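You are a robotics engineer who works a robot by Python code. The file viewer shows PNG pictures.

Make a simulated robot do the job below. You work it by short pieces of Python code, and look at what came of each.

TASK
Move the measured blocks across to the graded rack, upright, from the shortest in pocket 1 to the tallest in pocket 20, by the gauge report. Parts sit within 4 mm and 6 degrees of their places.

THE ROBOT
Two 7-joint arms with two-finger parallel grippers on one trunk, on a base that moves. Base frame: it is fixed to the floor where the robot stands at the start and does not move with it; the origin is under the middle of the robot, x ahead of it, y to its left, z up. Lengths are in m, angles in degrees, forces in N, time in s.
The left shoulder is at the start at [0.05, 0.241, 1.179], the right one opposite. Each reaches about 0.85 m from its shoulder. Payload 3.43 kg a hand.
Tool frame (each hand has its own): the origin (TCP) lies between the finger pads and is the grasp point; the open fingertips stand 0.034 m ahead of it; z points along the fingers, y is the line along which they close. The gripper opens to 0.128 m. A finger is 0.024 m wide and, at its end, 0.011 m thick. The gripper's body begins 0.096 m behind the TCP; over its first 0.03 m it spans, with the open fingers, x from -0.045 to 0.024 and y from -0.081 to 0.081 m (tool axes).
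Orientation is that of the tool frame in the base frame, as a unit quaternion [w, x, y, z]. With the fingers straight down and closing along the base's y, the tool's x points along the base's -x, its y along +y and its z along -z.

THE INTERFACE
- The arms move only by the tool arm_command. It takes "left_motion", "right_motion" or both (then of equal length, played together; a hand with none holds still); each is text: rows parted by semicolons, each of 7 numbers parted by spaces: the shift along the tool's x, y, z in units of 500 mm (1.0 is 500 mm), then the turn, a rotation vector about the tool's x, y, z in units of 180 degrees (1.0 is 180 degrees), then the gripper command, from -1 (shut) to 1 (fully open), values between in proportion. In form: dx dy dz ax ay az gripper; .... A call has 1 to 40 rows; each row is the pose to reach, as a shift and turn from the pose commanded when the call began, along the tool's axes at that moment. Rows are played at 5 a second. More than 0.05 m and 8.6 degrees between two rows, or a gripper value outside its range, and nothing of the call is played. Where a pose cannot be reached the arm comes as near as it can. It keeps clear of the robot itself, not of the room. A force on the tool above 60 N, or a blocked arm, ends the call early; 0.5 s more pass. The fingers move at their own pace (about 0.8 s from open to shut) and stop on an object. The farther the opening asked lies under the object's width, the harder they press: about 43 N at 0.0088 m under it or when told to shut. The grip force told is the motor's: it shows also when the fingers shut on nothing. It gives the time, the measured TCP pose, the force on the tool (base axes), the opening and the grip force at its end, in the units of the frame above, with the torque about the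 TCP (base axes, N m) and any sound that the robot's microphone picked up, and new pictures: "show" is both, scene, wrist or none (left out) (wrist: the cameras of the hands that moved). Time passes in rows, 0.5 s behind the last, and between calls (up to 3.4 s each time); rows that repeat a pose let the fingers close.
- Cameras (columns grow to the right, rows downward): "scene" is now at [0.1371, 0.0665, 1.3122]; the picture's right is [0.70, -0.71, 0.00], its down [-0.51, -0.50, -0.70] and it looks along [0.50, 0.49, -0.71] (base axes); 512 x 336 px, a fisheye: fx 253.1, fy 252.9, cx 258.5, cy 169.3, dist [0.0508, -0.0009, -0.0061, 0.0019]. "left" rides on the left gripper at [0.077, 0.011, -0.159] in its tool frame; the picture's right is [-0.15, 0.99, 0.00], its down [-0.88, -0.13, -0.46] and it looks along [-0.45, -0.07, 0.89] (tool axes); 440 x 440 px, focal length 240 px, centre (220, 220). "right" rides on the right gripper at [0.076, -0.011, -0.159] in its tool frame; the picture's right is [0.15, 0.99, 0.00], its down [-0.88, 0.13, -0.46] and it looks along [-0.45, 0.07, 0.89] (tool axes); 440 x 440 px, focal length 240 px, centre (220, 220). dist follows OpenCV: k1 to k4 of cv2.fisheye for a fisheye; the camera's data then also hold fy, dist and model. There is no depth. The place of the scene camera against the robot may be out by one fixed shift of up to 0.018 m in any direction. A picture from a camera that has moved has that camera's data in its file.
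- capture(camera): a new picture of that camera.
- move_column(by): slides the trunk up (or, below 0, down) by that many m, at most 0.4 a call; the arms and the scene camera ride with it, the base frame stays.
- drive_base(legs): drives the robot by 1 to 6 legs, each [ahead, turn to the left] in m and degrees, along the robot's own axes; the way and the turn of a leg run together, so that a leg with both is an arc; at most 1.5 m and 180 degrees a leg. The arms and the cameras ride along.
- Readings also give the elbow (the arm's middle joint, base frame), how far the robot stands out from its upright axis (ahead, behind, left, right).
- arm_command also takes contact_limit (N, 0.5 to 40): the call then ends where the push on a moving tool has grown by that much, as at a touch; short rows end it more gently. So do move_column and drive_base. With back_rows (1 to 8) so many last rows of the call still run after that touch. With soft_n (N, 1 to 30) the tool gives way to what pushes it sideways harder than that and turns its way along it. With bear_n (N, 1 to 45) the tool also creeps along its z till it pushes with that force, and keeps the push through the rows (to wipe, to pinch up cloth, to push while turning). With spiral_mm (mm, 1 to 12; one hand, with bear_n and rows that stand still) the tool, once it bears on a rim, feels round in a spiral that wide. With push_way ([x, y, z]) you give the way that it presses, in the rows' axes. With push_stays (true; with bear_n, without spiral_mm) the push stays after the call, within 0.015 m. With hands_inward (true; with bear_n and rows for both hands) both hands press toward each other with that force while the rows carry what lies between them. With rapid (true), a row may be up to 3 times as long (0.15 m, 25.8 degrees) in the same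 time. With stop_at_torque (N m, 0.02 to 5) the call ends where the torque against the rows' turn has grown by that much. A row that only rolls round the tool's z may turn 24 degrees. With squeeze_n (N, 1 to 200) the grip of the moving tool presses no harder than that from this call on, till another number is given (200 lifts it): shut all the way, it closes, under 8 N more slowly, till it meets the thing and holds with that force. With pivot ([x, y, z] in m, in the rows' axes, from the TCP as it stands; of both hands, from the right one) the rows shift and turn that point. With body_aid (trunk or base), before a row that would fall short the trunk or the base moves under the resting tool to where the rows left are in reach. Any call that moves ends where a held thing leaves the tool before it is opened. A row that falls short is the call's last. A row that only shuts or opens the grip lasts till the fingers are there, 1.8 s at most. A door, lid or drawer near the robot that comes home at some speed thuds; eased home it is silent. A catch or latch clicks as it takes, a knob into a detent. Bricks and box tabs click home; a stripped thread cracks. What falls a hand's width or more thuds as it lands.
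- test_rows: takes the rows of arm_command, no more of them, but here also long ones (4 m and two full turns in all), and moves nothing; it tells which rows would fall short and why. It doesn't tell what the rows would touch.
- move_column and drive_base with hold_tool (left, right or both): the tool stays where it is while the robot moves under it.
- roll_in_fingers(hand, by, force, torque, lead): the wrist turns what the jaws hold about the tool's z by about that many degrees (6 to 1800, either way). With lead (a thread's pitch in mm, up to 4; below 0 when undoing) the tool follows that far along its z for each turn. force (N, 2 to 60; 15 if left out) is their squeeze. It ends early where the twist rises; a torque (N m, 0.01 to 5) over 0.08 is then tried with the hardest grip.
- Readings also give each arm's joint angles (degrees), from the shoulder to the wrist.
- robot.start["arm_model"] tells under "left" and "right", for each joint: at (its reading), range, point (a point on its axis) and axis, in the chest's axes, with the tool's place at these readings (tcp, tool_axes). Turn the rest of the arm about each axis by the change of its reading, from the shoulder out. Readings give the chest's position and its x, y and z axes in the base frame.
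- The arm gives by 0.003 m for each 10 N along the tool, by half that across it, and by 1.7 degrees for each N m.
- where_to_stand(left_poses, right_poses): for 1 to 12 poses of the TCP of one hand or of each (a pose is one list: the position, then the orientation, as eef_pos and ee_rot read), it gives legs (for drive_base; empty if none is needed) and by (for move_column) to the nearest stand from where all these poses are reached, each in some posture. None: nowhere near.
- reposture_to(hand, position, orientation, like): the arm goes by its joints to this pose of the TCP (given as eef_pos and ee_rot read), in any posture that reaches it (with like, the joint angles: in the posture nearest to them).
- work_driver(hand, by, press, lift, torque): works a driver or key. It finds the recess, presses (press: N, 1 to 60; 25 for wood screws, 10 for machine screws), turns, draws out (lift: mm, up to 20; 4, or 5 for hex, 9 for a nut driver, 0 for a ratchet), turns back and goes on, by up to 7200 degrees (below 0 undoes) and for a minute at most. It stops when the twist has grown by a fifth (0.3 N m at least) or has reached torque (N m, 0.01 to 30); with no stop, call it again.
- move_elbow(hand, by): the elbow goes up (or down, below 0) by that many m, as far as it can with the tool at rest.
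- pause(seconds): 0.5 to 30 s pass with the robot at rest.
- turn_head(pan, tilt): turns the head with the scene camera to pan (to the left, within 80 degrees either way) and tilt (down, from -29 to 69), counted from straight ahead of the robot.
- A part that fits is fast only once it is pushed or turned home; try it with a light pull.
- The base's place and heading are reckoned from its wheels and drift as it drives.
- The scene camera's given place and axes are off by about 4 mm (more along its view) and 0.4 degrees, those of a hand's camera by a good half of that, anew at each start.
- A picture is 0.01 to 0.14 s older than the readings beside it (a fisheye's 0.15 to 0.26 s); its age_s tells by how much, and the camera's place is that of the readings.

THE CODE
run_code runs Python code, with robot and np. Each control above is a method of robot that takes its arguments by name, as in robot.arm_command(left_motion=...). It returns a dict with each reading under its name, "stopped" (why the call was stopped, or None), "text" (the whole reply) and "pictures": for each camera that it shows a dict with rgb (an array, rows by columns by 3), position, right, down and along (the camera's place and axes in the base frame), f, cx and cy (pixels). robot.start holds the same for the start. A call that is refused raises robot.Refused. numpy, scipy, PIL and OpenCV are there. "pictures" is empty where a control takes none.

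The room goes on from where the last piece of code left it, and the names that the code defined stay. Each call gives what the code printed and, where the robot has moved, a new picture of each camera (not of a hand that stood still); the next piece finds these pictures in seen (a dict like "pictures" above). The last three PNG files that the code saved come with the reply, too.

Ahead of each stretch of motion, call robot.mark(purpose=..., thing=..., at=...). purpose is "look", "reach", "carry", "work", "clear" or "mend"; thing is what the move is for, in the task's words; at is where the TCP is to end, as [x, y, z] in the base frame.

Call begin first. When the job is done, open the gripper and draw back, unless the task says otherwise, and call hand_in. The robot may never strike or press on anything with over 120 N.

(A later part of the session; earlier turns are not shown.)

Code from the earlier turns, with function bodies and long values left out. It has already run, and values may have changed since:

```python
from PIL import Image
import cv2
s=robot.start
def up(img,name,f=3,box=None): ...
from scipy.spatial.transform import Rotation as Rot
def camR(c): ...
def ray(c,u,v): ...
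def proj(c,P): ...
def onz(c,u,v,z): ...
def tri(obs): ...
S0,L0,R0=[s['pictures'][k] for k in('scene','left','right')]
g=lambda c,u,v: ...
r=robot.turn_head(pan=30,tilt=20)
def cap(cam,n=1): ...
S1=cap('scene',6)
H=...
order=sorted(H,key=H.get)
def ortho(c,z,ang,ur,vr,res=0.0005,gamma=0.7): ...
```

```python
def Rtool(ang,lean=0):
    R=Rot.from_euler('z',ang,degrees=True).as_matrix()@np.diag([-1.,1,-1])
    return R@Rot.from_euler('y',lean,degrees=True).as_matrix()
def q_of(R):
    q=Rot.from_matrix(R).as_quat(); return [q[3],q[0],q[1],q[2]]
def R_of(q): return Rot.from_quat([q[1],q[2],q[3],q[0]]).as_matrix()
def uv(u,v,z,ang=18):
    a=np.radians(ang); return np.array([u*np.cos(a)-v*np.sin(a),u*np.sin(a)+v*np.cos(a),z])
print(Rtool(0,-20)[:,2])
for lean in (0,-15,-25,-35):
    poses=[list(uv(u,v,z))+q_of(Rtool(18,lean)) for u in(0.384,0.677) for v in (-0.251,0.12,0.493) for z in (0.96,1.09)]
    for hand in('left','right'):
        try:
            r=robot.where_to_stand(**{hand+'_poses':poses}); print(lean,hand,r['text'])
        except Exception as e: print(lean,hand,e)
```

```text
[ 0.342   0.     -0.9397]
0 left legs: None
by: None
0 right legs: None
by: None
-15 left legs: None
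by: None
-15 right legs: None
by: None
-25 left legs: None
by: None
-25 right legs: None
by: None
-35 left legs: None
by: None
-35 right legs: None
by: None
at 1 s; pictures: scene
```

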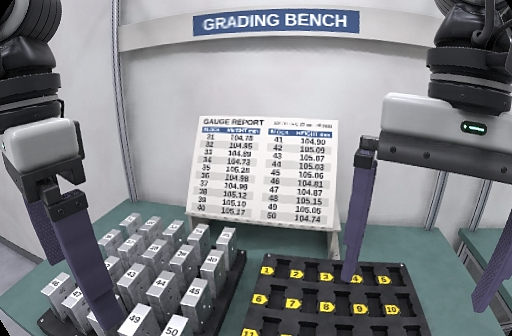

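```python
from scipy.optimize import least_squares
AM=s['arm_model']
def fk(hand,q,full=False):
    m=AM[hand]; R=np.eye(3); t=np.zeros(3); pts=[];axs=[]
    for i in range(7):
        p=np.array(m['point'][i]); a=np.array(m['axis'][i]); a=a/np.linalg.norm(a)
        pts.append(R@p+t); axs.append(R@a)
        Ri=Rot.from_rotvec(a*np.radians(q[i]-m['at'][i])).as_matrix()
        t=R@(p-Ri@p)+t; R=R@Ri
    P=R@np.array(m['tcp'])+t; Rt=R@np.array(m['tool_axes']).T
    return (P,Rt,np.array(pts),np.array(axs)) if full else (P,Rt)
def ik(hand,P,R,q0,it=60,margin=2):
    rg=np.array(AM[hand]['range']); q=np.array(q0,float)
    for k in range(it):
        p,Rt,pts,axs=fk(hand,q,True)
        e=np.r_[P-p,0.3*Rot.from_matrix(R@Rt.T).as_rotvec()]
        if np.linalg.norm(e)<2e-4: break
        J=np.vstack([np.cross(axs,p-pts).T,0.3*axs.T])
        for _ in range(3):
            dq=np.degrees(J.T@np.linalg.solve(J@J.T+1e-4*np.eye(6),e))
            bad=((q+dq<rg[:,0]+margin)&(q<=rg[:,0]+margin+1e-6))|((q+dq>rg[:,1]-margin)&(q>=rg[:,1]-margin-1e-6))
            if not bad.any(): break
            J[:,bad]=0
        m=np.abs(dq).max()
        if m>20: dq*=20/m
        q=np.clip(q+dq,rg[:,0]+margin,rg[:,1]-margin)
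    return q,np.linalg.norm(e)
for h in('left','right'):
    q=np.array(AM[h]['at']); 
    for e in (2,10,20,30,60,90,144):
        q[3]=e; P,Rt,pts,axs=fk(h,q,True); print(h,e,np.linalg.norm(pts[5]-pts[1]))
def tr(hand,poses):
    try: return robot.where_to_stand(**{hand+'_poses':poses})['text'].replace('\n',' ')
    except Exception as e: return str(e)
for hand in ('left','right'):
  for lean in (0,-20):
    for (u,v) in [(0.384,0.493),(0.677,0.493),(0.677,0.195),(0.384,0.195),(0.384,0.047),(0.677,0.047),(0.384,-0.251),(0.677,-0.251)]:
        print(hand,lean,u,v,tr(hand,[list(uv(u,v,z))+q_of(Rtool(18,lean)) for z in(0.96,1.08)]))
```

```text
left 2 0.6105287889219377
left 10 0.6110932303256823
left 20 0.6076142849826367
left 30 0.5995122824849994
left 60 0.5482580839912782
left 90 0.45965680745597187
left 144 0.22676796091713752
right 2 0.6105994572607552
right 10 0.61115794670194
right 20 0.6076711204901383
right 30 0.5995608033904534
right 60 0.5482797049609707
right 90 0.4596500429390886
right 144 0.22671250414726346
left 0 0.384 0.493 legs: [] by: 0.0
left 0 0.677 0.493 legs: [[0.0, -90.0], [-0.3, 0.0], [0.0, 90.0]] by: 0.0
left 0 0.677 0.195 legs: [[0.0, 45.0], [0.1061, 0.0], [0.0, -45.0]] by: 0.0
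left 0 0.384 0.195 legs: [] by: 0.0
left 0 0.384 0.047 legs: [] by: 0.0
left 0 0.677 0.047 legs: [[0.075, 0.0], [0.0, -15.0]] by: 0.0
left 0 0.384 -0.251 legs: [[0.0, -90.0], [0.075, 0.0], [0.0, 75.0]] by: 0.0
left 0 0.677 -0.251 legs: [[0.0, -56.3], [0.2704, 0.0], [0.0, 41.3]] by: 0.0
left -20 0.384 0.493 legs: [] by: 0.0
left -20 0.677 0.493 legs: [[0.0, 45.0], [0.1061, 0.0], [0.0, -45.0]] by: 0.0
left -20 0.677 0.195 legs: [] by: 0.0
left -20 0.384 0.195 legs: [[-0.075, 0.0]] by: 0.0
left -20 0.384 0.047 legs: [] by: 0.0
left -20 0.677 0.047 legs: [[0.075, 0.0]] by: 0.0
left -20 0.384 -0.251 legs: [[0.0, -63.4], [0.1677, 0.0], [0.0, 63.4]] by: 0.0
left -20 0.677 -0.251 legs: [[0.0, -45.0], [0.2121, 0.0], [0.0, 45.0]] by: 0.0
right 0 0.384 0.493 legs: [[0.0, -80.5], [-0.4562, 0.0], [0.0, 80.5]] by: 0.0
right 0 0.677 0.493 legs: [[0.0, -80.5], [-0.4562, 0.0], [0.0, 140.5]] by: 0.0
right 0 0.677 0.195 legs: [[0.0, -90.0], [-0.375, 0.0], [0.0, 120.0]] by: 0.0
right 0 0.384 0.195 legs: [[0.0, -90.0], [-0.15, 0.0], [0.0, 90.0]] by: 0.0
right 0 0.384 0.047 legs: [[0.0, -90.0], [-0.075, 0.0], [0.0, 90.0]] by: 0.0
right 0 0.677 0.047 legs: [[0.0, 63.4], [0.1677, 0.0], [0.0, -33.4]] by: 0.0
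right 0 0.384 -0.251 legs: [] by: 0.0
right 0 0.677 -0.251 legs: [[0.0, -26.6], [0.1677, 0.0], [0.0, 56.6]] by: 0.0
right -20 0.384 0.493 legs: [[0.0, -71.6], [-0.4743, 0.0], [0.0, 71.6]] by: 0.0
right -20 0.677 0.493 legs: [[0.0, -78.7], [-0.3824, 0.0], [0.0, 138.7]] by: 0.0
right -20 0.677 0.195 legs: [[0.0, 71.6], [0.2372, 0.0], [0.0, -56.6]] by: 0.0
right -20 0.384 0.195 legs: [[0.0, -90.0], [-0.15, 0.0], [0.0, 90.0]] by: 0.0
right -20 0.384 0.047 legs: [] by: 0.0
right -20 0.677 0.047 legs: [[0.0, 63.4], [0.1677, 0.0], [0.0, -48.4]] by: 0.0
right -20 0.384 -0.251 legs: [] by: 0.0
right -20 0.677 -0.251 legs: [[0.0, 45.0], [0.1061, 0.0], [0.0, -30.0]] by: 0.0
at 1 s; pictures: scene
```

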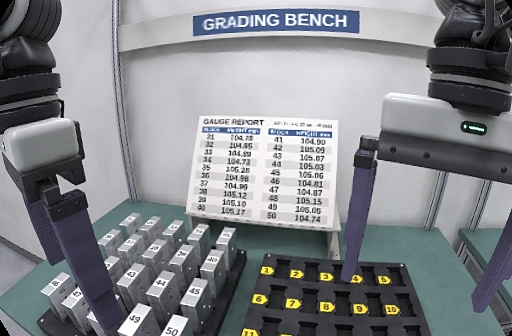

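```python
print('knee L',tri([g(L0,490,335),g(R0,800,178)]))
print('knee R',tri([g(L0,270,372),g(R0,560,130)]))
for z in(0.0,0.08,0.16): print('wheel',onz(L0,570/3,262/3,z),onz(L0,550/3,92/3,z))
for z in(0.7,0.8,0.9,1.0): print('teal',z,onz(L0,270/3,330/3,z),onz(L0,150/3,380/3,z),onz(L0,375/3,170/3,z))
print('foot',onz(L0,940/3,215/3,0.02),onz(L0,352/3,535/3,0.02),onz(R0,40/3,470/3,0.02))
up(np.clip((L0['rgb']/255.)**0.7*255,0,255),'a.png',6,(0,0,230,200))
src={b:((b-31)//5,(b-31)%5) for b in H}
def Muv(b): r,c=src[b]; return 0.677-0.0975*r,0.493-0.0747*c
def Guv(k): r,c=(k-1)//5,(k-1)%5; return 0.677-0.0975*r,0.047-0.0747*c
for lean in (0,15,20,25,30):
    out=[]
    for us in (0.10,0.125,0.15,0.175,0.2,0.225):
        best=None
        for vs in np.arange(0.05,0.2,0.005):
            d=[]
            for k,b in enumerate(order,1):
                for (u,v) in (Muv(b),Guv(k)):
                    d.append(np.hypot(u-0.236*np.sin(np.radians(lean))-us,v-vs))
            m=max(d)
            if best is None or m<best[0]: best=(m,vs,min(d))
        out.append('%.3f:(%.3f v%.3f min%.2f)'%(us,*best))
    print(lean,*out)
```

```text
knee L (array([0.1574, 0.1233, 0.4328]), [array([1.9, 2.7]), array([-0.5, -3.7])])
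knee R (array([ 0.1571, -0.1307,  0.4549]), [array([2.3, 2.4]), array([-1.1, -3.8])])
wheel [0.0718 0.1808 0.    ] [-0.1499  0.1963  0.    ]
wheel [0.0753 0.1891 0.08  ] [-0.1332  0.2037  0.08  ]
wheel [0.0788 0.1975 0.16  ] [-0.1165  0.2111  0.16  ]
teal 0.7 [0.1141 0.0036 0.7   ] [ 0.1356 -0.1103  0.7   ] [0.0226 0.1229 0.7   ]
teal 0.8 [0.1167 0.053  0.8   ] [ 0.1348 -0.0431  0.8   ] [0.0394 0.1537 0.8   ]
teal 0.9 [0.1192 0.1024 0.9   ] [0.134 0.024 0.9  ] [0.0562 0.1846 0.9   ]
teal 1.0 [0.1217 0.1519 1.    ] [0.1332 0.0912 1.    ] [0.073  0.2154 1.    ]
foot [0.0942 0.7683 0.02  ] [ 0.4562 -0.3171  0.02  ] [ 0.7513 -1.0812  0.02  ]
0 0.100:(0.687 v0.120 min0.29) 0.125:(0.666 v0.120 min0.27) 0.150:(0.646 v0.120 min0.25) 0.175:(0.625 v0.120 min0.22) 0.200:(0.606 v0.120 min0.20) 0.225:(0.586 v0.120 min0.18)
15 0.100:(0.637 v0.120 min0.24) 0.125:(0.617 v0.120 min0.21) 0.150:(0.597 v0.120 min0.19) 0.175:(0.578 v0.120 min0.17) 0.200:(0.559 v0.120 min0.14) 0.225:(0.540 v0.120 min0.12)
20 0.100:(0.621 v0.120 min0.22) 0.125:(0.601 v0.120 min0.19) 0.150:(0.582 v0.120 min0.17) 0.175:(0.563 v0.120 min0.15) 0.200:(0.544 v0.120 min0.13) 0.225:(0.526 v0.120 min0.11)
25 0.100:(0.606 v0.120 min0.20) 0.125:(0.586 v0.120 min0.18) 0.150:(0.567 v0.120 min0.15) 0.175:(0.549 v0.120 min0.13) 0.200:(0.531 v0.120 min0.11) 0.225:(0.513 v0.120 min0.09)
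30 0.100:(0.591 v0.120 min0.18) 0.125:(0.572 v0.120 min0.16) 0.150:(0.554 v0.120 min0.14) 0.175:(0.535 v0.120 min0.12) 0.200:(0.518 v0.120 min0.10) 0.225:(0.501 v0.120 min0.08)
at 1 s; pictures: a.png
```

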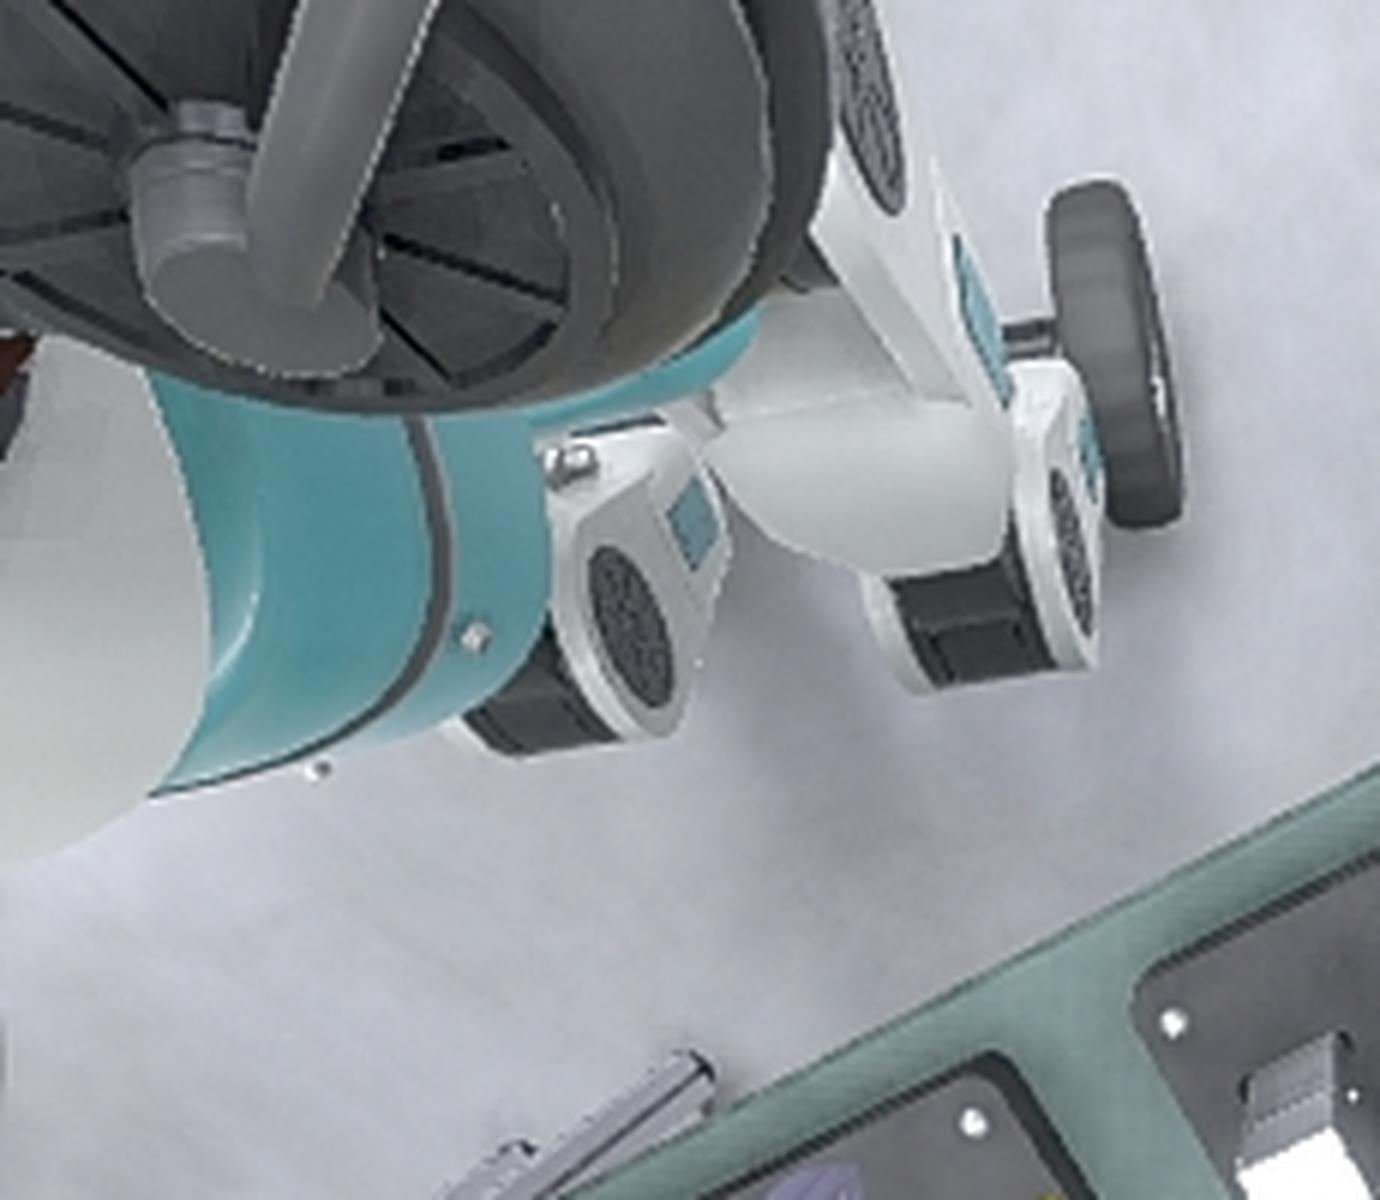

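```python
def rowstr(P0,R0_,poses):
    out=[]
    for P,R,gr in poses:
        d=R0_.T@(np.array(P)-P0)/0.5; a=Rot.from_matrix(R0_.T@R).as_rotvec()/np.pi
        out.append(' '.join('%.6f'%x for x in (*d,*a,gr)))
    return '; '.join(out)
def hyp(u,v,z,uc,vc,h):
    a=np.radians(-h); x,y=u-uc,v-vc
    return np.array([x*np.cos(a)-y*np.sin(a),x*np.sin(a)+y*np.cos(a),z])
def stand_for(us,vs,h):
    a=np.radians(h); return us-(0.05*np.cos(a)-0.241*np.sin(a)),vs-(0.05*np.sin(a)+0.241*np.cos(a))
import time
t0=time.time()
for h,us in ((-30,0.16),(-45,0.16),(-60,0.16),(-45,0.19),(-60,0.19)):
    uc,vc=stand_for(us,0.12,h); print('h',h,'us',us,'centre',round(uc,3),round(vc,3))
    res=[]
    for k,b in enumerate(order,1):
        ok=[]
        for lean in (0,-10,-20,-30):
            poses=[list(hyp(u,v,z,uc,vc,h))+q_of(Rtool(-h,lean)) for (u,v) in (Muv(b),Guv(k)) for z in (0.95,1.075)]
            t=tr('left',poses)
            if 'legs: []' in t: ok.append((lean,t.split('by:')[1].strip())); break
        res.append((k,ok))
        if time.time()-t0>200: break
    print(res)
print(time.time()-t0)
```

```text
h -30 us 0.16 centre -0.004 -0.064
[(1, [(-20, '0.0')]), (2, []), (3, []), (4, []), (5, []), (6, [(-30, '0.0')]), (7, [(-10, '0.0')]), (8, []), (9, [(-30, '0.0')]), (10, [(-30, '0.0')]), (11, [(0, '0.0')]), (12, [(0, '0.0')]), (13, [(0, '0.0')]), (14, [(0, '0.0')]), (15, [(-10, '0.0')]), (16, [(0, '0.0')]), (17, [(0, '0.0')]), (18, [(0, '0.0')]), (19, [(-30, '0.0')]), (20, [])]
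h -45 us 0.16 centre -0.046 -0.015
[(1, [(-20, '0.0')]), (2, []), (3, []), (4, []), (5, []), (6, [(-30, '0.0')]), (7, [(-10, '0.0')]), (8, []), (9, [(-30, '0.0')]), (10, [(-30, '0.0')]), (11, [(0, '0.0')]), (12, [(0, '0.0')]), (13, [(0, '0.0')]), (14, [(0, '0.0')]), (15, [(-10, '0.0')]), (16, [(0, '0.0')]), (17, [(0, '0.0')]), (18, [(0, '0.0')]), (19, [(0, '0.0')]), (20, [(-10, '0.0')])]
h -60 us 0.16 centre -0.074 0.043
[(1, [(-20, '0.0')]), (2, []), (3, []), (4, []), (5, []), (6, [(-30, '0.0')]), (7, [(-10, '0.0')]), (8, []), (9, [(-30, '0.0')]), (10, [(-30, '0.0')]), (11, [(0, '0.0')]), (12, [(0, '0.0')]), (13, [(0, '0.0')]), (14, [(0, '0.0')]), (15, [(-10, '0.0')]), (16, [(0, '0.0')]), (17, [(0, '0.0')]), (18, [(0, '0.0')]), (19, [(0, '0.0')]), (20, [(-10, '0.0')])]
h -45 us 0.19 centre -0.016 -0.015
[(1, [(-10, '0.0')]), (2, []), (3, []), (4, [(-30, '0.0')]), (5, []), (6, [(-20, '0.0')]), (7, [(0, '0.0')]), (8, [(-30, '0.0')]), (9, [(-20, '0.0')]), (10, [(-20, '0.0')]), (11, [(0, '0.0')]), (12, [(0, '0.0')]), (13, [(0, '0.0')]), (14, [(0, '0.0')]), (15, [(0, '0.0')]), (16, [(0, '-0.1')]), (17, [(0, '0.0')]), (18, [(0, '0.0')]), (19, [(0, '0.0')]), (20, [(0, '0.0')])]
h -60 us 0.19 centre -0.044 0.043
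[(1, [(-10, '0.0')]), (2, []), (3, []), (4, [(-30, '0.0')]), (5, []), (6, [(-20, '0.0')]), (7, [(0, '0.0')]), (8, [(-30, '0.0')]), (9, [(-20, '0.0')]), (10, [(-20, '0.0')]), (11, [(0, '0.0')]), (12, [(0, '0.0')]), (13, [(0, '0.0')]), (14, [(0, '0.0')]), (15, [(0, '0.0')]), (16, [(0, '-0.1')]), (17, [(0, '0.0')]), (18, [(0, '0.0')]), (19, [(0, '0.0')]), (20, [(-10, '0.0')])]
45.374187707901
at 1 s; pictures: scene
```

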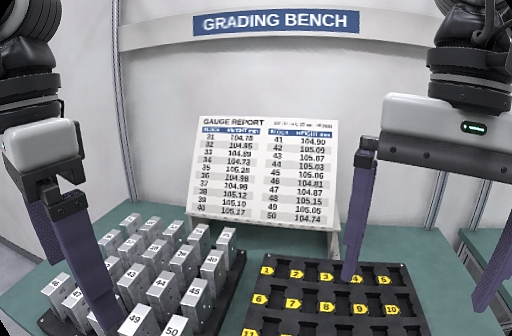

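```python
PL=np.array(s['left_eef_pos']); RL=R_of(s['left_ee_rot'])
PR=np.array(s['right_eef_pos']); RR=R_of(s['right_ee_rot'])
h=-45; uc,vc=stand_for(0.17,0.12,h)
park=(np.array([0.25,-0.35,1.15]),Rtool(0),1)
def test(poses):
    t0=time.time()
    r=robot.test_rows(left_motion=rowstr(PL,RL,poses),right_motion=rowstr(PR,RR,[park]*len(poses)))
    return r['text'],round(time.time()-t0,1)
for k in (2,3,4,5,16):
  b=order[k-1]
  for lean in (0,-15,-30):
    R=Rtool(-h,lean)
    f=lambda p,z:(hyp(*p,z,uc,vc,h),R,1)
    poses=[f(Muv(b),1.075),f(Muv(b),0.95),f(Muv(b),1.075),f(Guv(k),1.075),f(Guv(k),0.95)]
    print(k,lean,test(poses))
```

```text
2 0 ('right hand would fall short: row 1, 2, 3, 4, 5 (row 1: joint 1, 6 at its end (1 is at the shoulder); short by 0.006 m and 0.0 degrees; another posture of the arm reaches the last pose; with body_aid the robot looks for a place from which the rows are in reach)', 0.4)
2 -15 ('left hand would fall short: row 1, 2, 3 (row 1: joint 4 at its end (1 is at the shoulder); short by 0.057 m and 15.0 degrees; another posture of the arm reaches the last pose; with body_aid the robot looks for a place from which the rows are in reach)\nright hand would fall short: row 1, 2, 3, 4, 5 (row 1: joint 1, 6 at its end (1 is at the shoulder); short by 0.006 m and 0.0 degrees; another posture of the arm reaches the last pose; with body_aid the robot looks for a place from which the rows are in reach)', 0.5)
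2 -30 ('left hand would fall short: row 1, 2, 3, 4 (row 1: joint 4 at its end (1 is at the shoulder); short by 0.102 m and 30.0 degrees; another posture of the arm reaches the last pose; with body_aid the robot looks for a place from which the rows are in reach)\nright hand would fall short: row 1, 2, 3, 4, 5 (row 1: joint 1, 6 at its end (1 is at the shoulder); short by 0.006 m and 0.0 degrees; another posture of the arm reaches the last pose; with body_aid the robot looks for a place from which the rows are in reach)', 0.6)
3 0 ('left hand would fall short: row 1, 2, 3, 4 (row 1: joint 6, 7 at its end (1 is at the shoulder); short by 0.247 m and 20.0 degrees; another posture of the arm reaches the last pose; with body_aid the robot looks for a place from which the rows are in reach)\nright hand would fall short: row 1, 2, 3, 4, 5 (row 1: joint 1, 6 at its end (1 is at the shoulder); short by 0.007 m and 0.0 degrees; another posture of the arm reaches the last pose; with body_aid the robot looks for a place from which the rows are in reach)', 0.7)
3 -15 ('left hand would fall short: row 1, 2, 3, 4 (row 1: joint 6, 7 at its end (1 is at the shoulder); short by 0.24 m and 20.0 degrees; another posture of the arm reaches the last pose; with body_aid the robot looks for a place from which the rows are in reach)\nright hand would fall short: row 1, 2, 3, 4, 5 (row 1: joint 1, 6 at its end (1 is at the shoulder); short by 0.007 m and 0.0 degrees; another posture of the arm reaches the last pose; with body_aid the robot looks for a place from which the rows are in reach)', 0.8)
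3 -30 ('left hand would fall short: row 1, 2, 3, 4 (row 1: joint 6, 7 at its end (1 is at the shoulder); short by 0.239 m and 22.0 degrees; another posture of the arm reaches the last pose; with body_aid the robot looks for a place from which the rows are in reach)\nright hand would fall short: row 1, 2, 3, 4, 5 (row 1: joint 1, 6 at its end (1 is at the shoulder); short by 0.007 m and 0.0 degrees; another posture of the arm reaches the last pose; with body_aid the robot looks for a place from which the rows are in reach)', 0.7)
4 0 ('left hand would fall short: row 1, 2, 3, 4 (row 1: joint 2, 6 at its end (1 is at the shoulder); short by 0.21 m and 21.0 degrees; another posture of the arm reaches the last pose; with body_aid the robot looks for a place from which the rows are in reach)\nright hand would fall short: row 1, 2, 3, 4, 5 (row 1: joint 1, 6 at its end (1 is at the shoulder); short by 0.007 m and 0.0 degrees; another posture of the arm reaches the last pose; with body_aid the robot looks for a place from which the rows are in reach)', 0.7)
4 -15 ('left hand would fall short: row 1, 2, 3, 4 (row 1: joint 2, 6 at its end (1 is at the shoulder); short by 0.227 m and 24.0 degrees; another posture of the arm reaches the last pose; with body_aid the robot looks for a place from which the rows are in reach)\nright hand would fall short: row 1, 2, 3, 4, 5 (row 1: joint 1, 6 at its end (1 is at the shoulder); short by 0.007 m and 0.0 degrees; another posture of the arm reaches the last pose; with body_aid the robot looks for a place from which the rows are in reach)', 0.7)
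4 -30 ('left hand would fall short: row 1, 2, 3, 4 (row 1: joint 2, 6 at its end (1 is at the shoulder); short by 0.238 m and 28.0 degrees; another posture of the arm reaches the last pose; with body_aid the robot looks for a place from which the rows are in reach)\nright hand would fall short: row 1, 2, 3, 4, 5 (row 1: joint 1, 6 at its end (1 is at the shoulder); short by 0.007 m and 0.0 degrees; another posture of the arm reaches the last pose; with body_aid the robot looks for a place from which the rows are in reach)', 0.7)
5 0 ('left hand would fall short: row 1, 2, 3, 4, 5 (row 1: joint 2, 6 at its end (1 is at the shoulder); short by 0.117 m and 13.0 degrees; no clear posture reaches the last pose from here; it does with the base 0.1 m ahead and 0.0 to the left; it does with the tool turned by [0.0, -15.0, 0.0] degrees about the base axes; with body_aid the robot looks for a place from which the rows are in reach)\nright hand would fall short: row 1, 2, 3, 4, 5 (row 1: joint 1, 6 at its end (1 is at the shoulder); short by 0.006 m and 0.0 degrees; another posture of the arm reaches the last pose; with body_aid the robot looks for a place from which the rows are in reach)', 0.8)
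5 -15 ('left hand would fall short: row 1, 2, 3, 4 (row 1: joint 2, 6 at its end (1 is at the shoulder); short by 0.144 m and 18.0 degrees; another posture of the arm reaches the last pose; with body_aid the robot looks for a place from which the rows are in reach)\nright hand would fall short: row 1, 2, 3, 4, 5 (row 1: joint 1, 6 at its end (1 is at the shoulder); short by 0.006 m and 0.0 degrees; another posture of the arm reaches the last pose; with body_aid the robot looks for a place from which the rows are in reach)', 0.7)
5 -30 ('left hand would fall short: row 1, 2, 3, 4 (row 1: joint 2, 6 at its end (1 is at the shoulder); short by 0.162 m and 23.0 degrees; another posture of the arm reaches the last pose; with body_aid the robot looks for a place from which the rows are in reach)\nright hand would fall short: row 1, 2, 3, 4, 5 (row 1: joint 1, 6 at its end (1 is at the shoulder); short by 0.006 m and 0.0 degrees; another posture of the arm reaches the last pose; with body_aid the robot looks for a place from which the rows are in reach)', 0.6)
16 0 ('right hand would fall short: row 1, 2, 3, 4, 5 (row 1: joint 1, 6 at its end (1 is at the shoulder); short by 0.006 m and 0.0 degrees; another posture of the arm reaches the last pose; with body_aid the robot looks for a place from which the rows are in reach)', 0.5)
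16 -15 ('left hand would fall short: row 4, 5 (row 4: joint 4 at its end (1 is at the shoulder); short by 0.047 m and 0.0 degrees; the last pose is in reach with the trunk moved by -0.15 m; with body_aid the robot looks for a place from which the rows are in reach)\nright hand would fall short: row 1, 2, 3, 4, 5 (row 1: joint 1, 6 at its end (1 is at the shoulder); short by 0.006 m and 0.0 degrees; another posture of the arm reaches the last pose; with body_aid the robot looks for a place from which the rows are in reach)', 0.8)
16 -30 ('left hand would fall short: row 4, 5 (row 4: joint 4 at its end (1 is at the shoulder); short by 0.147 m and 0.0 degrees; the last pose is in reach with the trunk moved by -0.25 m; with body_aid the robot looks for a place from which the rows are in reach)\nright hand would fall short: row 1, 2, 3, 4, 5 (row 1: joint 1, 6 at its end (1 is at the shoulder); short by 0.006 m and 0.0 degrees; another posture of the arm reaches the last pose; with body_aid the robot looks for a place from which the rows are in reach)', 0.8)
at 1 s; pictures: scene
```

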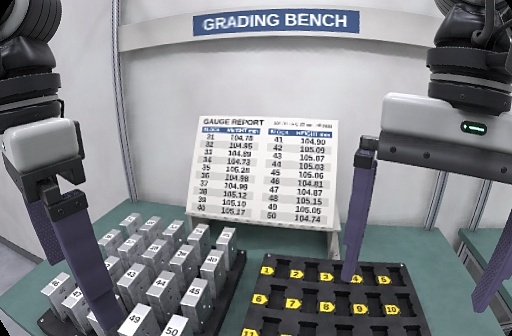

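```python
park=(np.array([0.30,-0.35,1.15]),Rtool(0),1)
import re
def test2(poses):
    t,_=test(poses)
    l=[x for x in t.split('\n') if 'left hand would' in x]
    return 'ok' if not l else re.sub(r'\(1 is at the shoulder\)|left hand would fall short:|; with body_aid.*','',l[0])[:110]
print(test([(PL,RL,1)]))
for h,us in ((-20,0.165),(-28,0.165),(-36,0.165)):
  uc,vc=stand_for(us,0.12,h); print('h',h,uc,vc)
  for k,lean in ((1,0),(2,0),(3,-20),(4,-15),(5,-20),(6,-10),(7,0),(8,-15),(9,0),(10,0),(16,0),(18,0),(20,0)):
    b=order[k-1]; R=Rtool(-h,lean)
    f=lambda p,z,R=R:(hyp(*p,z-0.04,uc,vc,h),R,1)
    pre=[f(Muv(34),1.03,Rtool(-h,-10)),f(Guv(max(k-1,1)),1.03,Rtool(-h,-10))] if k>1 else []
    poses=pre+[f(Muv(b),1.03),f(Muv(b),0.95),f(Muv(b),1.07),f(Guv(k),1.07),f(Guv(k),0.95)]
    print('  ',k,lean,test2(poses))
```

```text
('every row is in reach', 0.2)
h -20 0.035588514419218426 -0.0893649144431205
   1 0 ok
   2 0  row 7 (row 7: joint 1, 2 at its end ; short by 0.11 m and 0.0 degrees; another posture of the arm reaches the
   3 -20  row 3, 4, 5, 6, 7 (row 3: joint 7 at its end ; short by 0.113 m and 2.0 degrees; another posture of the arm r
   4 -15  row 2, 3, 4, 5, 6, 7 (row 2: joint 1, 2 at its end ; short by 0.046 m and 0.0 degrees; another posture of the
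   5 -20  row 2, 3, 4, 5, 6, 7 (row 2: joint 1, 2 at its end ; short by 0.122 m and 0.0 degrees; another posture of the
   6 -10  row 2, 3 (row 2: joint 1, 2 at its end ; short by 0.197 m and 0.0 degrees; another posture of the arm reaches
   7 0  row 3, 4, 5, 6 (row 3: joint 7 at its end ; short by 0.089 m and 2.0 degrees; another posture of the arm reac
   8 -15  row 3, 4, 5, 7 (row 3: joint 7 at its end ; short by 0.043 m and 0.0 degrees; another posture of the arm reac
   9 0  row 3, 4, 5, 6, 7 (row 3: joint 1, 7 at its end ; short by 0.1 m and 2.0 degrees; another posture of the arm 
   10 0  row 2, 3, 4, 5, 6, 7 (row 2: joint 1, 2 at its end ; short by 0.079 m and 0.0 degrees; another posture of the
   16 0  row 2, 3 (row 2: joint 1, 2 at its end ; short by 0.144 m and 0.0 degrees; another posture of the arm reaches
   18 0  row 3, 4, 5, 6, 7 (row 3: joint 4 at its end ; short by 0.353 m and 10.0 degrees; another posture of the arm 
   20 0  row 2, 3, 6, 7 (row 2: joint 1, 2 at its end ; short by 0.079 m and 0.0 degrees; the last pose is in reach wi
h -28 0.00770997372565399 -0.06931679173970687
   1 0 ok
   2 0 ok
   3 -20  row 3, 4, 5, 6 (row 3: joint 7 at its end ; short by 0.114 m and 2.0 degrees; another posture of the arm reac
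   4 -15  row 3, 4, 5, 6 (row 3: joint 7 at its end ; short by 0.107 m and 1.0 degrees; another posture of the arm reac
   5 -20  row 3, 4, 5 (row 3: joint 2, 7 at its end ; short by 0.044 m and 1.0 degrees; another posture of the arm reac
   6 -10 ok
   7 0  row 3, 4, 5, 6 (row 3: joint 7 at its end ; short by 0.087 m and 2.0 degrees; another posture of the arm reac
   8 -15  row 3, 4, 5 (row 3: joint 7 at its end ; short by 0.041 m and 0.0 degrees; another posture of the arm reaches
   9 0  row 3, 4, 5, 6 (row 3: joint 7 at its end ; short by 0.1 m and 2.0 degrees; another posture of the arm reache
   10 0  row 3, 4, 5 (row 3: joint 7 at its end ; short by 0.028 m and 1.0 degrees; another posture of the arm reaches
   16 0 ok
   18 0  row 3, 4, 5, 6 (row 3: joint 4 at its end ; short by 0.353 m and 10.0 degrees; another posture of the arm rea
   20 0 ok
h -36 -0.01710709552123338 -0.045583833029738674
   1 0 ok
   2 0 ok
   3 -20  row 3, 4, 5, 6 (row 3: joint 7 at its end ; short by 0.117 m and 2.0 degrees; another posture of the arm reac
   4 -15  row 3, 4, 5, 6 (row 3: joint 2, 7 at its end ; short by 0.107 m and 1.0 degrees; another posture of the arm r
   5 -20  row 3, 4, 5 (row 3: joint 2, 6 at its end ; short by 0.081 m and 2.0 degrees; another posture of the arm reac
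   6 -10 ok
   7 0  row 3, 4, 5, 6 (row 3: joint 7 at its end ; short by 0.086 m and 2.0 degrees; another posture of the arm reac
   8 -15  row 3, 4, 5 (row 3: joint 7 at its end ; short by 0.044 m and 0.0 degrees; another posture of the arm reaches
   9 0  row 3, 4, 5, 6 (row 3: joint 7 at its end ; short by 0.106 m and 2.0 degrees; another posture of the arm reac
   10 0  row 3, 4, 5 (row 3: joint 7 at its end ; short by 0.031 m and 1.0 degrees; another posture of the arm reaches
   16 0 ok
   18 0  row 3, 4, 5, 6 (row 3: joint 4 at its end ; short by 0.35 m and 9.0 degrees; another posture of the arm reach
   20 0 ok
at 1 s; pictures: scene
```

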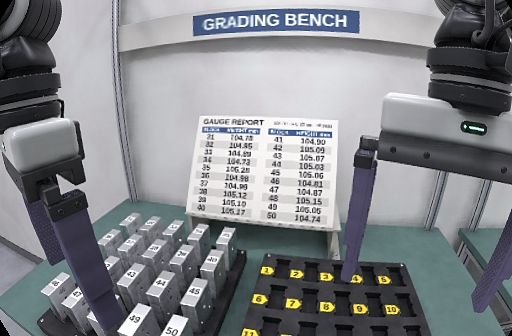

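```python
from scipy import ndimage as ndi
def yellow(c):
    im=c['rgb'].astype(float)
    y=(np.minimum(im[...,0],im[...,1])-im[...,2])
    big=cv2.resize(y,None,fx=4,fy=4,interpolation=cv2.INTER_CUBIC)
    lab,n=ndi.label(ndi.binary_fill_holes(ndi.binary_closing(big>45,iterations=3)))
    out=[]
    for i,sl in enumerate(ndi.find_objects(lab),1):
        m=(lab[sl]==i)
        if m.sum()<16*25: continue
        yy,xx=np.nonzero(m); hull=cv2.convexHull(np.stack([xx,yy],1).astype(np.int32)); M=cv2.moments(hull)
        out.append(((M['m10']/M['m00']+sl[1].start+.5)/4-.5,(M['m01']/M['m00']+sl[0].start+.5)/4-.5,M['m00']/16))
    return np.array(out)
def adj(c,d):
    c=dict(c); R=Rot.from_rotvec(d[3:6]).as_matrix()
    c['position']=c['position']+d[:3]
    for k in('right','down','along'): c[k]=R@c[k]
    return c
def touv(P,ang=18):
    a=np.radians(ang); return np.array([P[0]*np.cos(a)+P[1]*np.sin(a),-P[0]*np.sin(a)+P[1]*np.cos(a),P[2]])
good={'R':[2,3,4,8,9,10,11,12,13,14,15,16,17,18,19,20],'L':[11,12,13,16],'S0':list(range(1,21)),'S1':[1,2,3,5,6,7,8,9,10]}
cams={'R':R0,'L':L0,'S0':S0,'S1':S1}
obs=[]
for n,c in cams.items():
    Y=yellow(c); c2=adj(c,np.array([0,0,-0.018,0,0,0])) if n[0]=='S' else c
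    for k in good[n]:
        u,v=Guv(k); p=proj(c2,uv(u-0.015,v+0.038,0.89))[0]; d=np.hypot(*(Y[:,:2]-p).T); j=d.argmin()
        if d[j]<10: obs.append((n,k,Y[j,:2]))
print(len(obs))
scr={'GNL':{'S0':(804,785),'L':(487,561),'R':(988,311)},'GNR':{'S0':(1385,988),'L':(77,768),'R':(379,422)},'MNR':{'S0':(690,733),'L':(587,511),'R':(1121,286)},
'GFL':{'S0':(992,397),'S1':(807,766)},'GFR':{'S0':(1371,527),'S1':(1206,796)},'MFR':{'S0':(913,373),'S1':(727,757)},'MNL':{'L':(1194,204),'S1':(124,961)}}
names=list(scr)
def unpack(x):
    cs={'R':adj(R0,x[6:12]),'L':adj(L0,x[12:18]),'S0':adj(S0,x[18:24]),'S1':adj(S1,np.r_[x[18:21]+x[24:27],x[27:30]])}
    return cs
def res(x):
    u0,v0,z,ang,pu,pv=x[:6]; cs=unpack(x); r=[]
    for n,k,p in obs:
        r+=list((proj(cs[n],uv(u0-pu*((k-1)//5),v0-pv*((k-1)%5),z,ang))[0]-p)/0.3)
    for i,nm in enumerate(names):
        for n,p in scr[nm].items():
            r+=list((proj(cs[n],np.r_[x[30+2*i:32+2*i],z+0.0005])[0]-((np.array(p)+.5)/3-.5))/0.5)
    sh=np.r_[[0.002]*3,[0.004]*3]
    r+=list(x[6:12]/sh)+list(x[12:18]/sh)+list(x[18:24]/np.r_[[0.012]*3,[0.007]*3])+list(x[24:27]/0.002)+list((x[27:30]-x[21:24])/0.004)
    return np.array(r)
x0=np.r_[0.662,0.085,0.89,18,0.0975,0.0747,np.zeros(24),np.concatenate([onz(cams[list(scr[n])[0]],*(np.array(list(scr[n].values())[0])/3),0.89)[:2] for n in names])]
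o=least_squares(res,x0,x_scale=np.r_[.01,.01,.01,1,.01,.01,np.ones(38)*.01]); x=o.x
print(x[:6],np.sqrt(np.mean(o.fun**2))); print(x[6:30].reshape(4,6))
for i,n in enumerate(names): print(n,touv(np.r_[x[30+2*i:32+2*i],x[2]],x[3]))
cs=unpack(x)
for nm,a,b in (('BL',(755,238),(555,638)),('BR',(1222,365),(1025,692)),('TR',(1275,27),(1016,361)),('footR',(1185,452),(1003,778))):
    P,e=tri([g(cs['S0'],*a),g(cs['S1'],*b)]); print(nm,touv(P),e)
print('footR on table',touv(onz(cs['S0'],1185/3,452/3,0.868)),'back wall',touv(onz(cs['S1'],1290/3,690/3,0.868)),touv(onz(cs['S1'],400/3,603/3,0.868)))
for nm,p in (('BL',(555,638)),('BR',(1025,692)),('TL',(598,348)),('TR',(1016,361))):
    d=touv(ray(cs['S1'],p[0]/3,p[1]/3)); C=touv(cs['S1']['position'])
    print(nm,[np.round(C+d*(u-C[0])/d[0],3) for u in(0.76,0.8,0.85,0.9,0.95)])
```

```text
49
[ 0.6608  0.0856  0.8877 18.2143  0.0981  0.0751] 0.2969039138333174
[[-0.0017 -0.0009  0.0013  0.0014  0.0027  0.001 ]
 [ 0.0017  0.0007 -0.0008  0.0019 -0.001   0.0027]
 [-0.0009  0.0058 -0.0187 -0.0026  0.0015 -0.0034]
 [ 0.0008  0.0009 -0.0006 -0.0014  0.0016 -0.0019]]
GNL [0.3185 0.0908 0.8877]
GNR [ 0.3187 -0.2799  0.8877]
MNR [0.3184 0.1657 0.8877]
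GFL [0.722  0.0906 0.8877]
GFR [ 0.7212 -0.2802  0.8877]
MFR [0.7211 0.1665 0.8877]
MNL [0.3172 0.5368 0.8877]
BL [0.767  0.3584 0.9643] [array([-0.2, -0.1]), array([0.2, 0.1])]
BR [ 0.7454 -0.0918  0.9759] [array([0.5, 0.3]), array([-0.5, -0.2])]
TR [ 0.9306 -0.0728  1.2313] [array([0.3, 0.1]), array([-0.2, -0.1])]
footR [ 0.721  -0.0851  0.8971] [array([-0.3, -0.3]), array([0.4, 0.2])]
footR on table [ 0.761  -0.0955  0.868 ] back wall [ 0.9449 -0.4634  0.868 ] [0.9441 0.7163 0.868 ]
BL [array([0.76 , 0.354, 0.968]), array([0.8  , 0.377, 0.942]), array([0.85 , 0.407, 0.911]), array([0.9  , 0.437, 0.879]), array([0.95 , 0.467, 0.847])]
BR [array([ 0.76 , -0.097,  0.965]), array([ 0.8  , -0.104,  0.939]), array([ 0.85 , -0.113,  0.907]), array([ 0.9  , -0.122,  0.875]), array([ 0.95 , -0.131,  0.843])]
TL [array([0.76 , 0.282, 1.254]), array([0.8  , 0.301, 1.248]), array([0.85 , 0.324, 1.24 ]), array([0.9  , 0.348, 1.233]), array([0.95 , 0.371, 1.226])]
TR [array([ 0.76 , -0.056,  1.255]), array([ 0.8  , -0.06 ,  1.249]), array([ 0.85 , -0.066,  1.242]), array([ 0.9  , -0.071,  1.235]), array([ 0.95 , -0.077,  1.227])]
at 1 s; pictures: none, as the robot has not moved
```

```python
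def Rb(ang,lean=0):
    return Rot.from_euler('z',ang,degrees=True).as_matrix()@Rot.from_euler('y',-lean,degrees=True).as_matrix()@np.diag([1.,-1,-1])
print(Rb(0,20))
LEAN={1:10,2:0,3:20,4:15,5:20,6:10,7:0,8:15,9:10,10:10,11:0,12:0,13:0,14:0,15:0,16:0,17:0,18:0,19:0,20:0}
def Muv(b): r,c=src[b]; return 0.677-0.098*r,0.495-0.075*c
def Guv(k): r,c=(k-1)//5,(k-1)%5; return 0.677-0.098*r,0.048-0.075*c
def sweep(h,us,vs,dz=0.04,ks=range(1,21)):
  uc,vc=stand_for(us,vs,h); print('h',h,us,vs,'centre',round(uc,3),round(vc,3))
  for k in ks:
    lean=LEAN[k]
    b=order[k-1]; R=Rb(-h,lean)
    f=lambda p,z,R=R:(hyp(*p,z-dz,uc,vc,h),R,1)
    pre=[f((0.5,0.25),1.12,Rtool(100)),f(Muv(34),1.03,Rb(-h,10))]
    if k>1: pre+=[f(Guv(k-1),1.03,Rb(-h,LEAN[k-1]))]
    poses=pre+[f((0.5,0.12),1.03),f(Muv(b),1.03),f(Muv(b),0.95),f(Muv(b),1.07),f((0.48,0.12),1.07),f(Guv(k),1.07),f(Guv(k),0.95)]
    t=test2(poses)
    if t!='ok': print('  ',k,lean,t)
for h in (-20,-28,-36,-44): sweep(h,0.165,0.12)
```

```text
m and 153.0 degrees; another postu
   15 0  row 2, 3, 4, 5, 6, 7, 8, 9, 10 (row 2: joint 7 at its end ; short by 0.117 m and 153.0 degrees; another postu
   16 0  row 2, 3, 4, 5, 6, 7, 8, 9, 10 (row 2: joint 7 at its end ; short by 0.117 m and 153.0 degrees; another postu
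   17 0  row 2, 3, 4, 5, 6, 7, 8, 9, 10 (row 2: joint 7 at its end ; short by 0.117 m and 153.0 degrees; another postu
   18 0  row 2, 3, 4, 5, 6, 7, 8, 9, 10 (row 2: joint 7 at its end ; short by 0.117 m and 153.0 degrees; another postu
   19 0  row 2, 3, 4, 5, 6, 7, 8, 9, 10 (row 2: joint 7 at its end ; short by 0.117 m and 153.0 degrees; the last pose
   20 0  row 2, 3, 4, 5, 6, 7, 8, 9, 10 (row 2: joint 7 at its end ; short by 0.117 m and 153.0 degrees; the last pose
h -28 0.165 0.12 centre 0.008 -0.069
   1 10  row 2, 3, 4, 5, 6, 7, 8, 9 (row 2: joint 7 at its end ; short by 0.121 m and 153.0 degrees; another posture o
   2 0  row 2, 3, 4, 5, 6, 7, 8, 9, 10 (row 2: joint 7 at its end ; short by 0.121 m and 153.0 degrees; another postu
   3 20  row 2, 3, 4, 5, 6, 7, 8, 9, 10 (row 2: joint 7 at its end ; short by 0.121 m and 153.0 degrees; another postu
   4 15  row 2, 3, 4, 5, 6, 7, 8, 9, 10 (row 2: joint 7 at its end ; short by 0.121 m and 153.0 degrees; another postu
   5 20  row 2, 3, 4, 5, 6, 7, 8, 9, 10 (row 2: joint 7 at its end ; short by 0.121 m and 153.0 degrees; another postu
   6 10  row 2, 3, 4, 5, 6, 7, 8, 9, 10 (row 2: joint 7 at its end ; short by 0.121 m and 153.0 degrees; another postu
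   7 0  row 2, 3, 4, 5, 6, 7, 8, 9, 10 (row 2: joint 7 at its end ; short by 0.121 m and 153.0 degrees; another postu
   8 15  row 2, 3, 4, 5, 6, 7, 8, 9, 10 (row 2: joint 7 at its end ; short by 0.121 m and 153.0 degrees; another postu
   9 10  row 2, 3, 4, 5, 6, 7, 8, 9, 10 (row 2: joint 7 at its end ; short by 0.121 m and 153.0 degrees; another postu
   10 10  row 2, 3, 4, 5, 6, 7, 8, 9, 10 (row 2: joint 7 at its end ; short by 0.121 m and 153.0 degrees; another postu
   11 0  row 2, 3, 4, 5, 6, 7, 8, 9, 10 (row 2: joint 7 at its end ; short by 0.121 m and 153.0 degrees; another postu
   12 0  row 2, 3, 4, 5, 6, 7, 8, 9, 10 (row 2: joint 7 at its end ; short by 0.121 m and 153.0 degrees; another postu
   13 0  row 2, 3, 4, 5, 6, 7, 8, 9, 10 (row 2: joint 7 at its end ; short by 0.121 m and 153.0 degrees; another postu
   14 0  row 2, 3, 4, 5, 6, 7, 8, 9, 10 (row 2: joint 7 at its end ; short by 0.121 m and 153.0 degrees; another postu
   15 0  row 2, 3, 4, 5, 6, 7, 8, 9, 10 (row 2: joint 7 at its end ; short by 0.121 m and 153.0 degrees; another postu
   16 0  row 2, 3, 4, 5, 6, 7, 8, 9, 10 (row 2: joint 7 at its end ; short by 0.121 m and 153.0 degrees; another postu
   17 0  row 2, 3, 4, 5, 6, 7, 8, 9, 10 (row 2: joint 7 at its end ; short by 0.121 m and 153.0 degrees; another postu
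   18 0  row 2, 3, 4, 5, 6, 7, 8, 9, 10 (row 2: joint 7 at its end ; short by 0.121 m and 153.0 degrees; another postu
   19 0  row 2, 3, 4, 5, 6, 7, 8, 9, 10 (row 2: joint 7 at its end ; short by 0.121 m and 153.0 degrees; the last pose
   20 0  row 2, 3, 4, 5, 6, 7, 8, 9, 10 (row 2: joint 7 at its end ; short by 0.121 m and 153.0 degrees; another postu
h -36 0.165 0.12 centre -0.017 -0.046
   1 10  row 2, 3, 4, 5, 6, 7, 8, 9 (row 2: joint 7 at its end ; short by 0.124 m and 153.0 degrees; another posture o
   2 0  row 2, 3, 4, 5, 6, 7, 8, 9, 10 (row 2: joint 7 at its end ; short by 0.124 m and 153.0 degrees; another postu
   3 20  row 2, 3, 4, 5, 6, 7, 8, 9, 10 (row 2: joint 7 at its end ; short by 0.124 m and 153.0 degrees; another postu
   4 15  row 2, 3, 4, 5, 6, 7, 8, 9, 10 (row 2: joint 7 at its end ; short by 0.124 m and 153.0 degrees; another postu
   5 20  row 2, 3, 4, 5, 6, 7, 8, 9, 10 (row 2: joint 7 at its end ; short by 0.124 m and 153.0 degrees; another postu
   6 10  row 2, 3, 4, 5, 6, 7, 8, 9, 10 (row 2: joint 7 at its end ; short by 0.124 m and 153.0 degrees; another postu
   7 0  row 2, 3, 4, 5, 6, 7, 8, 9, 10 (row 2: joint 7 at its end ; short by 0.124 m and 153.0 degrees; another postu
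   8 15  row 2, 3, 4, 5, 6, 7, 8, 9, 10 (row 2: joint 7 at its end ; short by 0.124 m and 153.0 degrees; another postu
   9 10  row 2, 3, 4, 5, 6, 7, 8, 9, 10 (row 2: joint 7 at its end ; short by 0.124 m and 153.0 degrees; another postu
   10 10  row 2, 3, 4, 5, 6, 7, 8, 9, 10 (row 2: joint 7 at its end ; short by 0.124 m and 153.0 degrees; another postu
   11 0  row 2, 3, 4, 5, 6, 7, 8, 9, 10 (row 2: joint 7 at its end ; short by 0.124 m and 153.0 degrees; another postu
   12 0  row 2, 3, 4, 5, 6, 7, 8, 9, 10 (row 2: joint 7 at its end ; short by 0.124 m and 153.0 degrees; another postu
   13 0  row 2, 3, 4, 5, 6, 7, 8, 9, 10 (row 2: joint 7 at its end ; short by 0.124 m and 153.0 degrees; another postu
   14 0  row 2, 3, 4, 5, 6, 7, 8, 9, 10 (row 2: joint 7 at its end ; short by 0.124 m and 153.0 degrees; another postu
   15 0  row 2, 3, 4, 5, 6, 7, 8, 9, 10 (row 2: joint 7 at its end ; short by 0.124 m and 153.0 degrees; another postu
   16 0  row 2, 3, 4, 5, 6, 7, 8, 9, 10 (row 2: joint 7 at its end ; short by 0.124 m and 153.0 degrees; another postu
   17 0  row 2, 3, 4, 5, 6, 7, 8, 9, 10 (row 2: joint 7 at its end ; short by 0.124 m and 153.0 degrees; another postu
   18 0  row 2, 3, 4, 5, 6, 7, 8, 9, 10 (row 2: joint 7 at its end ; short by 0.124 m and 153.0 degrees; another postu
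   19 0  row 2, 3, 4, 5, 6, 7, 8, 9, 10 (row 2: joint 7 at its end ; short by 0.124 m and 153.0 degrees; another postu
   20 0  row 2, 3, 4, 5, 6, 7, 8, 9, 10 (row 2: joint 7 at its end ; short by 0.124 m and 153.0 degrees; another postu
h -44 0.165 0.12 centre -0.038 -0.019
   1 10  row 2, 3, 4, 5, 6, 7, 8, 9 (row 2: joint 7 at its end ; short by 0.13 m and 152.0 degrees; another posture of
   2 0  row 2, 3, 4, 5, 6, 7, 8, 9, 10 (row 2: joint 7 at its end ; short by 0.13 m and 152.0 degrees; another postur
   3 20  row 2, 3, 4, 5, 6, 7, 8, 9, 10 (row 2: joint 7 at its end ; short by 0.13 m and 152.0 degrees; another postur
   4 15  row 2, 3, 4, 5, 6, 7, 8, 9, 10 (row 2: joint 7 at its end ; short by 0.13 m and 152.0 degrees; another postur
   5 20  row 2, 3, 4, 5, 6, 7, 8, 9, 10 (row 2: joint 7 at its end ; short by 0.13 m and 152.0 degrees; another postur
   6 10  row 2, 3, 4, 5, 6, 7, 8, 9, 10 (row 2: joint 7 at its end ; short by 0.13 m and 152.0 degrees; another postur
   7 0  row 2, 3, 4, 5, 6, 7, 8, 9, 10 (row 2: joint 7 at its end ; short by 0.13 m and 152.0 degrees; another postur
   8 15  row 2, 3, 4, 5, 6, 7, 8, 9, 10 (row 2: joint 7 at its end ; short by 0.13 m and 152.0 degrees; another postur
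   9 10  row 2, 3, 4, 5, 6, 7, 8, 9, 10 (row 2: joint 7 at its end ; short by 0.13 m and 152.0 degrees; another postur
   10 10  row 2, 3, 4, 5, 6, 7, 8, 9, 10 (row 2: joint 7 at its end ; short by 0.13 m and 152.0 degrees; another postur
   11 0  row 2, 3, 4, 5, 6, 7, 8, 9, 10 (row 2: joint 7 at its end ; short by 0.13 m and 152.0 degrees; another postur
   12 0  row 2, 3, 4, 5, 6, 7, 8, 9, 10 (row 2: joint 7 at its end ; short by 0.13 m and 152.0 degrees; another postur
   13 0  row 2, 3, 4, 5, 6, 7, 8, 9, 10 (row 2: joint 7 at its end ; short by 0.13 m and 152.0 degrees; another postur
   14 0  row 2, 3, 4, 5, 6, 7, 8, 9, 10 (row 2: joint 7 at its end ; short by 0.13 m and 152.0 degrees; another postur
   15 0  row 2, 3, 4, 5, 6, 7, 8, 9, 10 (row 2: joint 7 at its end ; short by 0.13 m and 152.0 degrees; another postur
   16 0  row 2, 3, 4, 5, 6, 7, 8, 9, 10 (row 2: joint 7 at its end ; short by 0.13 m and 152.0 degrees; another postur
   17 0  row 2, 3, 4, 5, 6, 7, 8, 9, 10 (row 2: joint 7 at its end ; short by 0.13 m and 152.0 degrees; another postur
   18 0  row 2, 3, 4, 5, 6, 7, 8, 9, 10 (row 2: joint 7 at its end ; short by 0.13 m and 152.0 degrees; another postur
   19 0  row 2, 3, 4, 5, 6, 7, 8, 9, 10 (row 2: joint 7 at its end ; short by 0.13 m and 152.0 degrees; another postur
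   20 0  row 2, 3, 4, 5, 6, 7, 8, 9, 10 (row 2: joint 7 at its end ; short by 0.13 m and 152.0 degrees; another postur
at 1 s; pictures: scene
```

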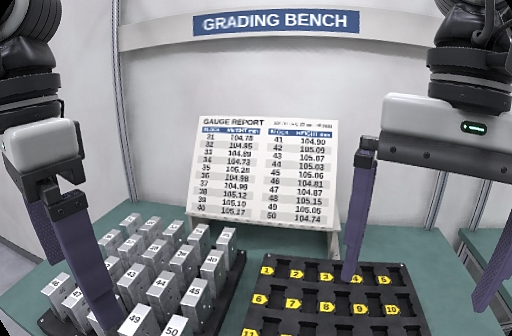

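```python
def rowstr(P0,R0_,poses):
    out=[]; prev=np.zeros(3)
    for P,R,gr in poses:
        d=R0_.T@(np.array(P)-P0)/0.5; a=Rot.from_matrix(R0_.T@R).as_rotvec()/np.pi
        n=np.linalg.norm(a)
        if n>0.3:
            a2=a*(n-2)/n
            if np.linalg.norm(a2-prev)<np.linalg.norm(a-prev): a=a2
        prev=a
        out.append(' '.join('%.6f'%x for x in (*d,*a,gr)))
    return '; '.join(out)
def test2(poses):
    try: t,_=test(poses)
    except Exception as e: return 'ERR '+str(e)[:80]
    l=[x for x in t.split('\n') if 'left hand would' in x]
    return 'ok' if not l else re.sub(r'\(1 is at the shoulder\)|left hand would fall short:|; with body_aid.*|; another.*|; the last.*','',l[0])[:110]
for h in (-28,-36): sweep(h,0.165,0.12)
```

```text
h -28 0.165 0.12 centre 0.008 -0.069
   3 20  row 10 (row 10: joint 1, 2 at its end ; short by 0.029 m and 0.0 degrees
   4 15  row 9, 10 (row 9: joint 1, 2 at its end ; short by 0.055 m and 0.0 degrees
   5 20  row 3, 4, 9, 10 (row 3: joint 1, 2 at its end ; short by 0.065 m and 1.0 degrees
   6 10  row 3, 4 (row 3: joint 1, 2 at its end ; short by 0.132 m and 4.0 degrees
   9 10  row 9, 10 (row 9: joint 1, 2 at its end ; short by 0.029 m and 0.0 degrees
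   10 10  row 3, 9, 10 (row 3: joint 1, 2 at its end ; short by 0.032 m and 0.0 degrees
   11 0  row 3, 4 (row 3: joint 1, 2 at its end ; short by 0.111 m and 0.0 degrees
   14 0  row 9, 10 (row 9: joint 1, 2 at its end ; short by 0.018 m and 0.0 degrees
   15 0  row 3, 9, 10 (row 3: joint 1, 2 at its end ; short by 0.022 m and 0.0 degrees
   16 0  row 3, 4 (row 3: joint 1, 2 at its end ; short by 0.105 m and 3.0 degrees
   19 0  row 9, 10 (row 9: joint 1, 2 at its end ; short by 0.022 m and 0.0 degrees
   20 0  row 3, 9, 10 (row 3: joint 1, 2 at its end ; short by 0.032 m and 1.0 degrees
h -36 0.165 0.12 centre -0.017 -0.046
   4 15  row 9, 10 (row 9: joint 1, 2 at its end ; short by 0.019 m and 0.0 degrees
   5 20  row 5, 6, 7, 8 (row 5: joint 2, 6 at its end ; short by 0.112 m and 0.0 degrees
   9 10  row 10 (row 10: joint 1, 2 at its end ; short by 0.039 m and 0.0 degrees
   14 0  row 10 (row 10: joint 1, 2 at its end ; short by 0.011 m and 0.0 degrees
   15 0  row 7, 8, 9, 10 (row 7: joint 1, 6 at its end ; short by 0.021 m and 0.0 degrees
   16 0  row 3, 4 (row 3: joint 1, 2 at its end ; short by 0.057 m and 2.0 degrees
   19 0  row 10 (row 10: joint 1, 2 at its end ; short by 0.031 m and 0.0 degrees
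   20 0  row 9, 10 (row 9: joint 1, 2 at its end ; short by 0.058 m and 0.0 degrees
at 1 s; pictures: scene
```

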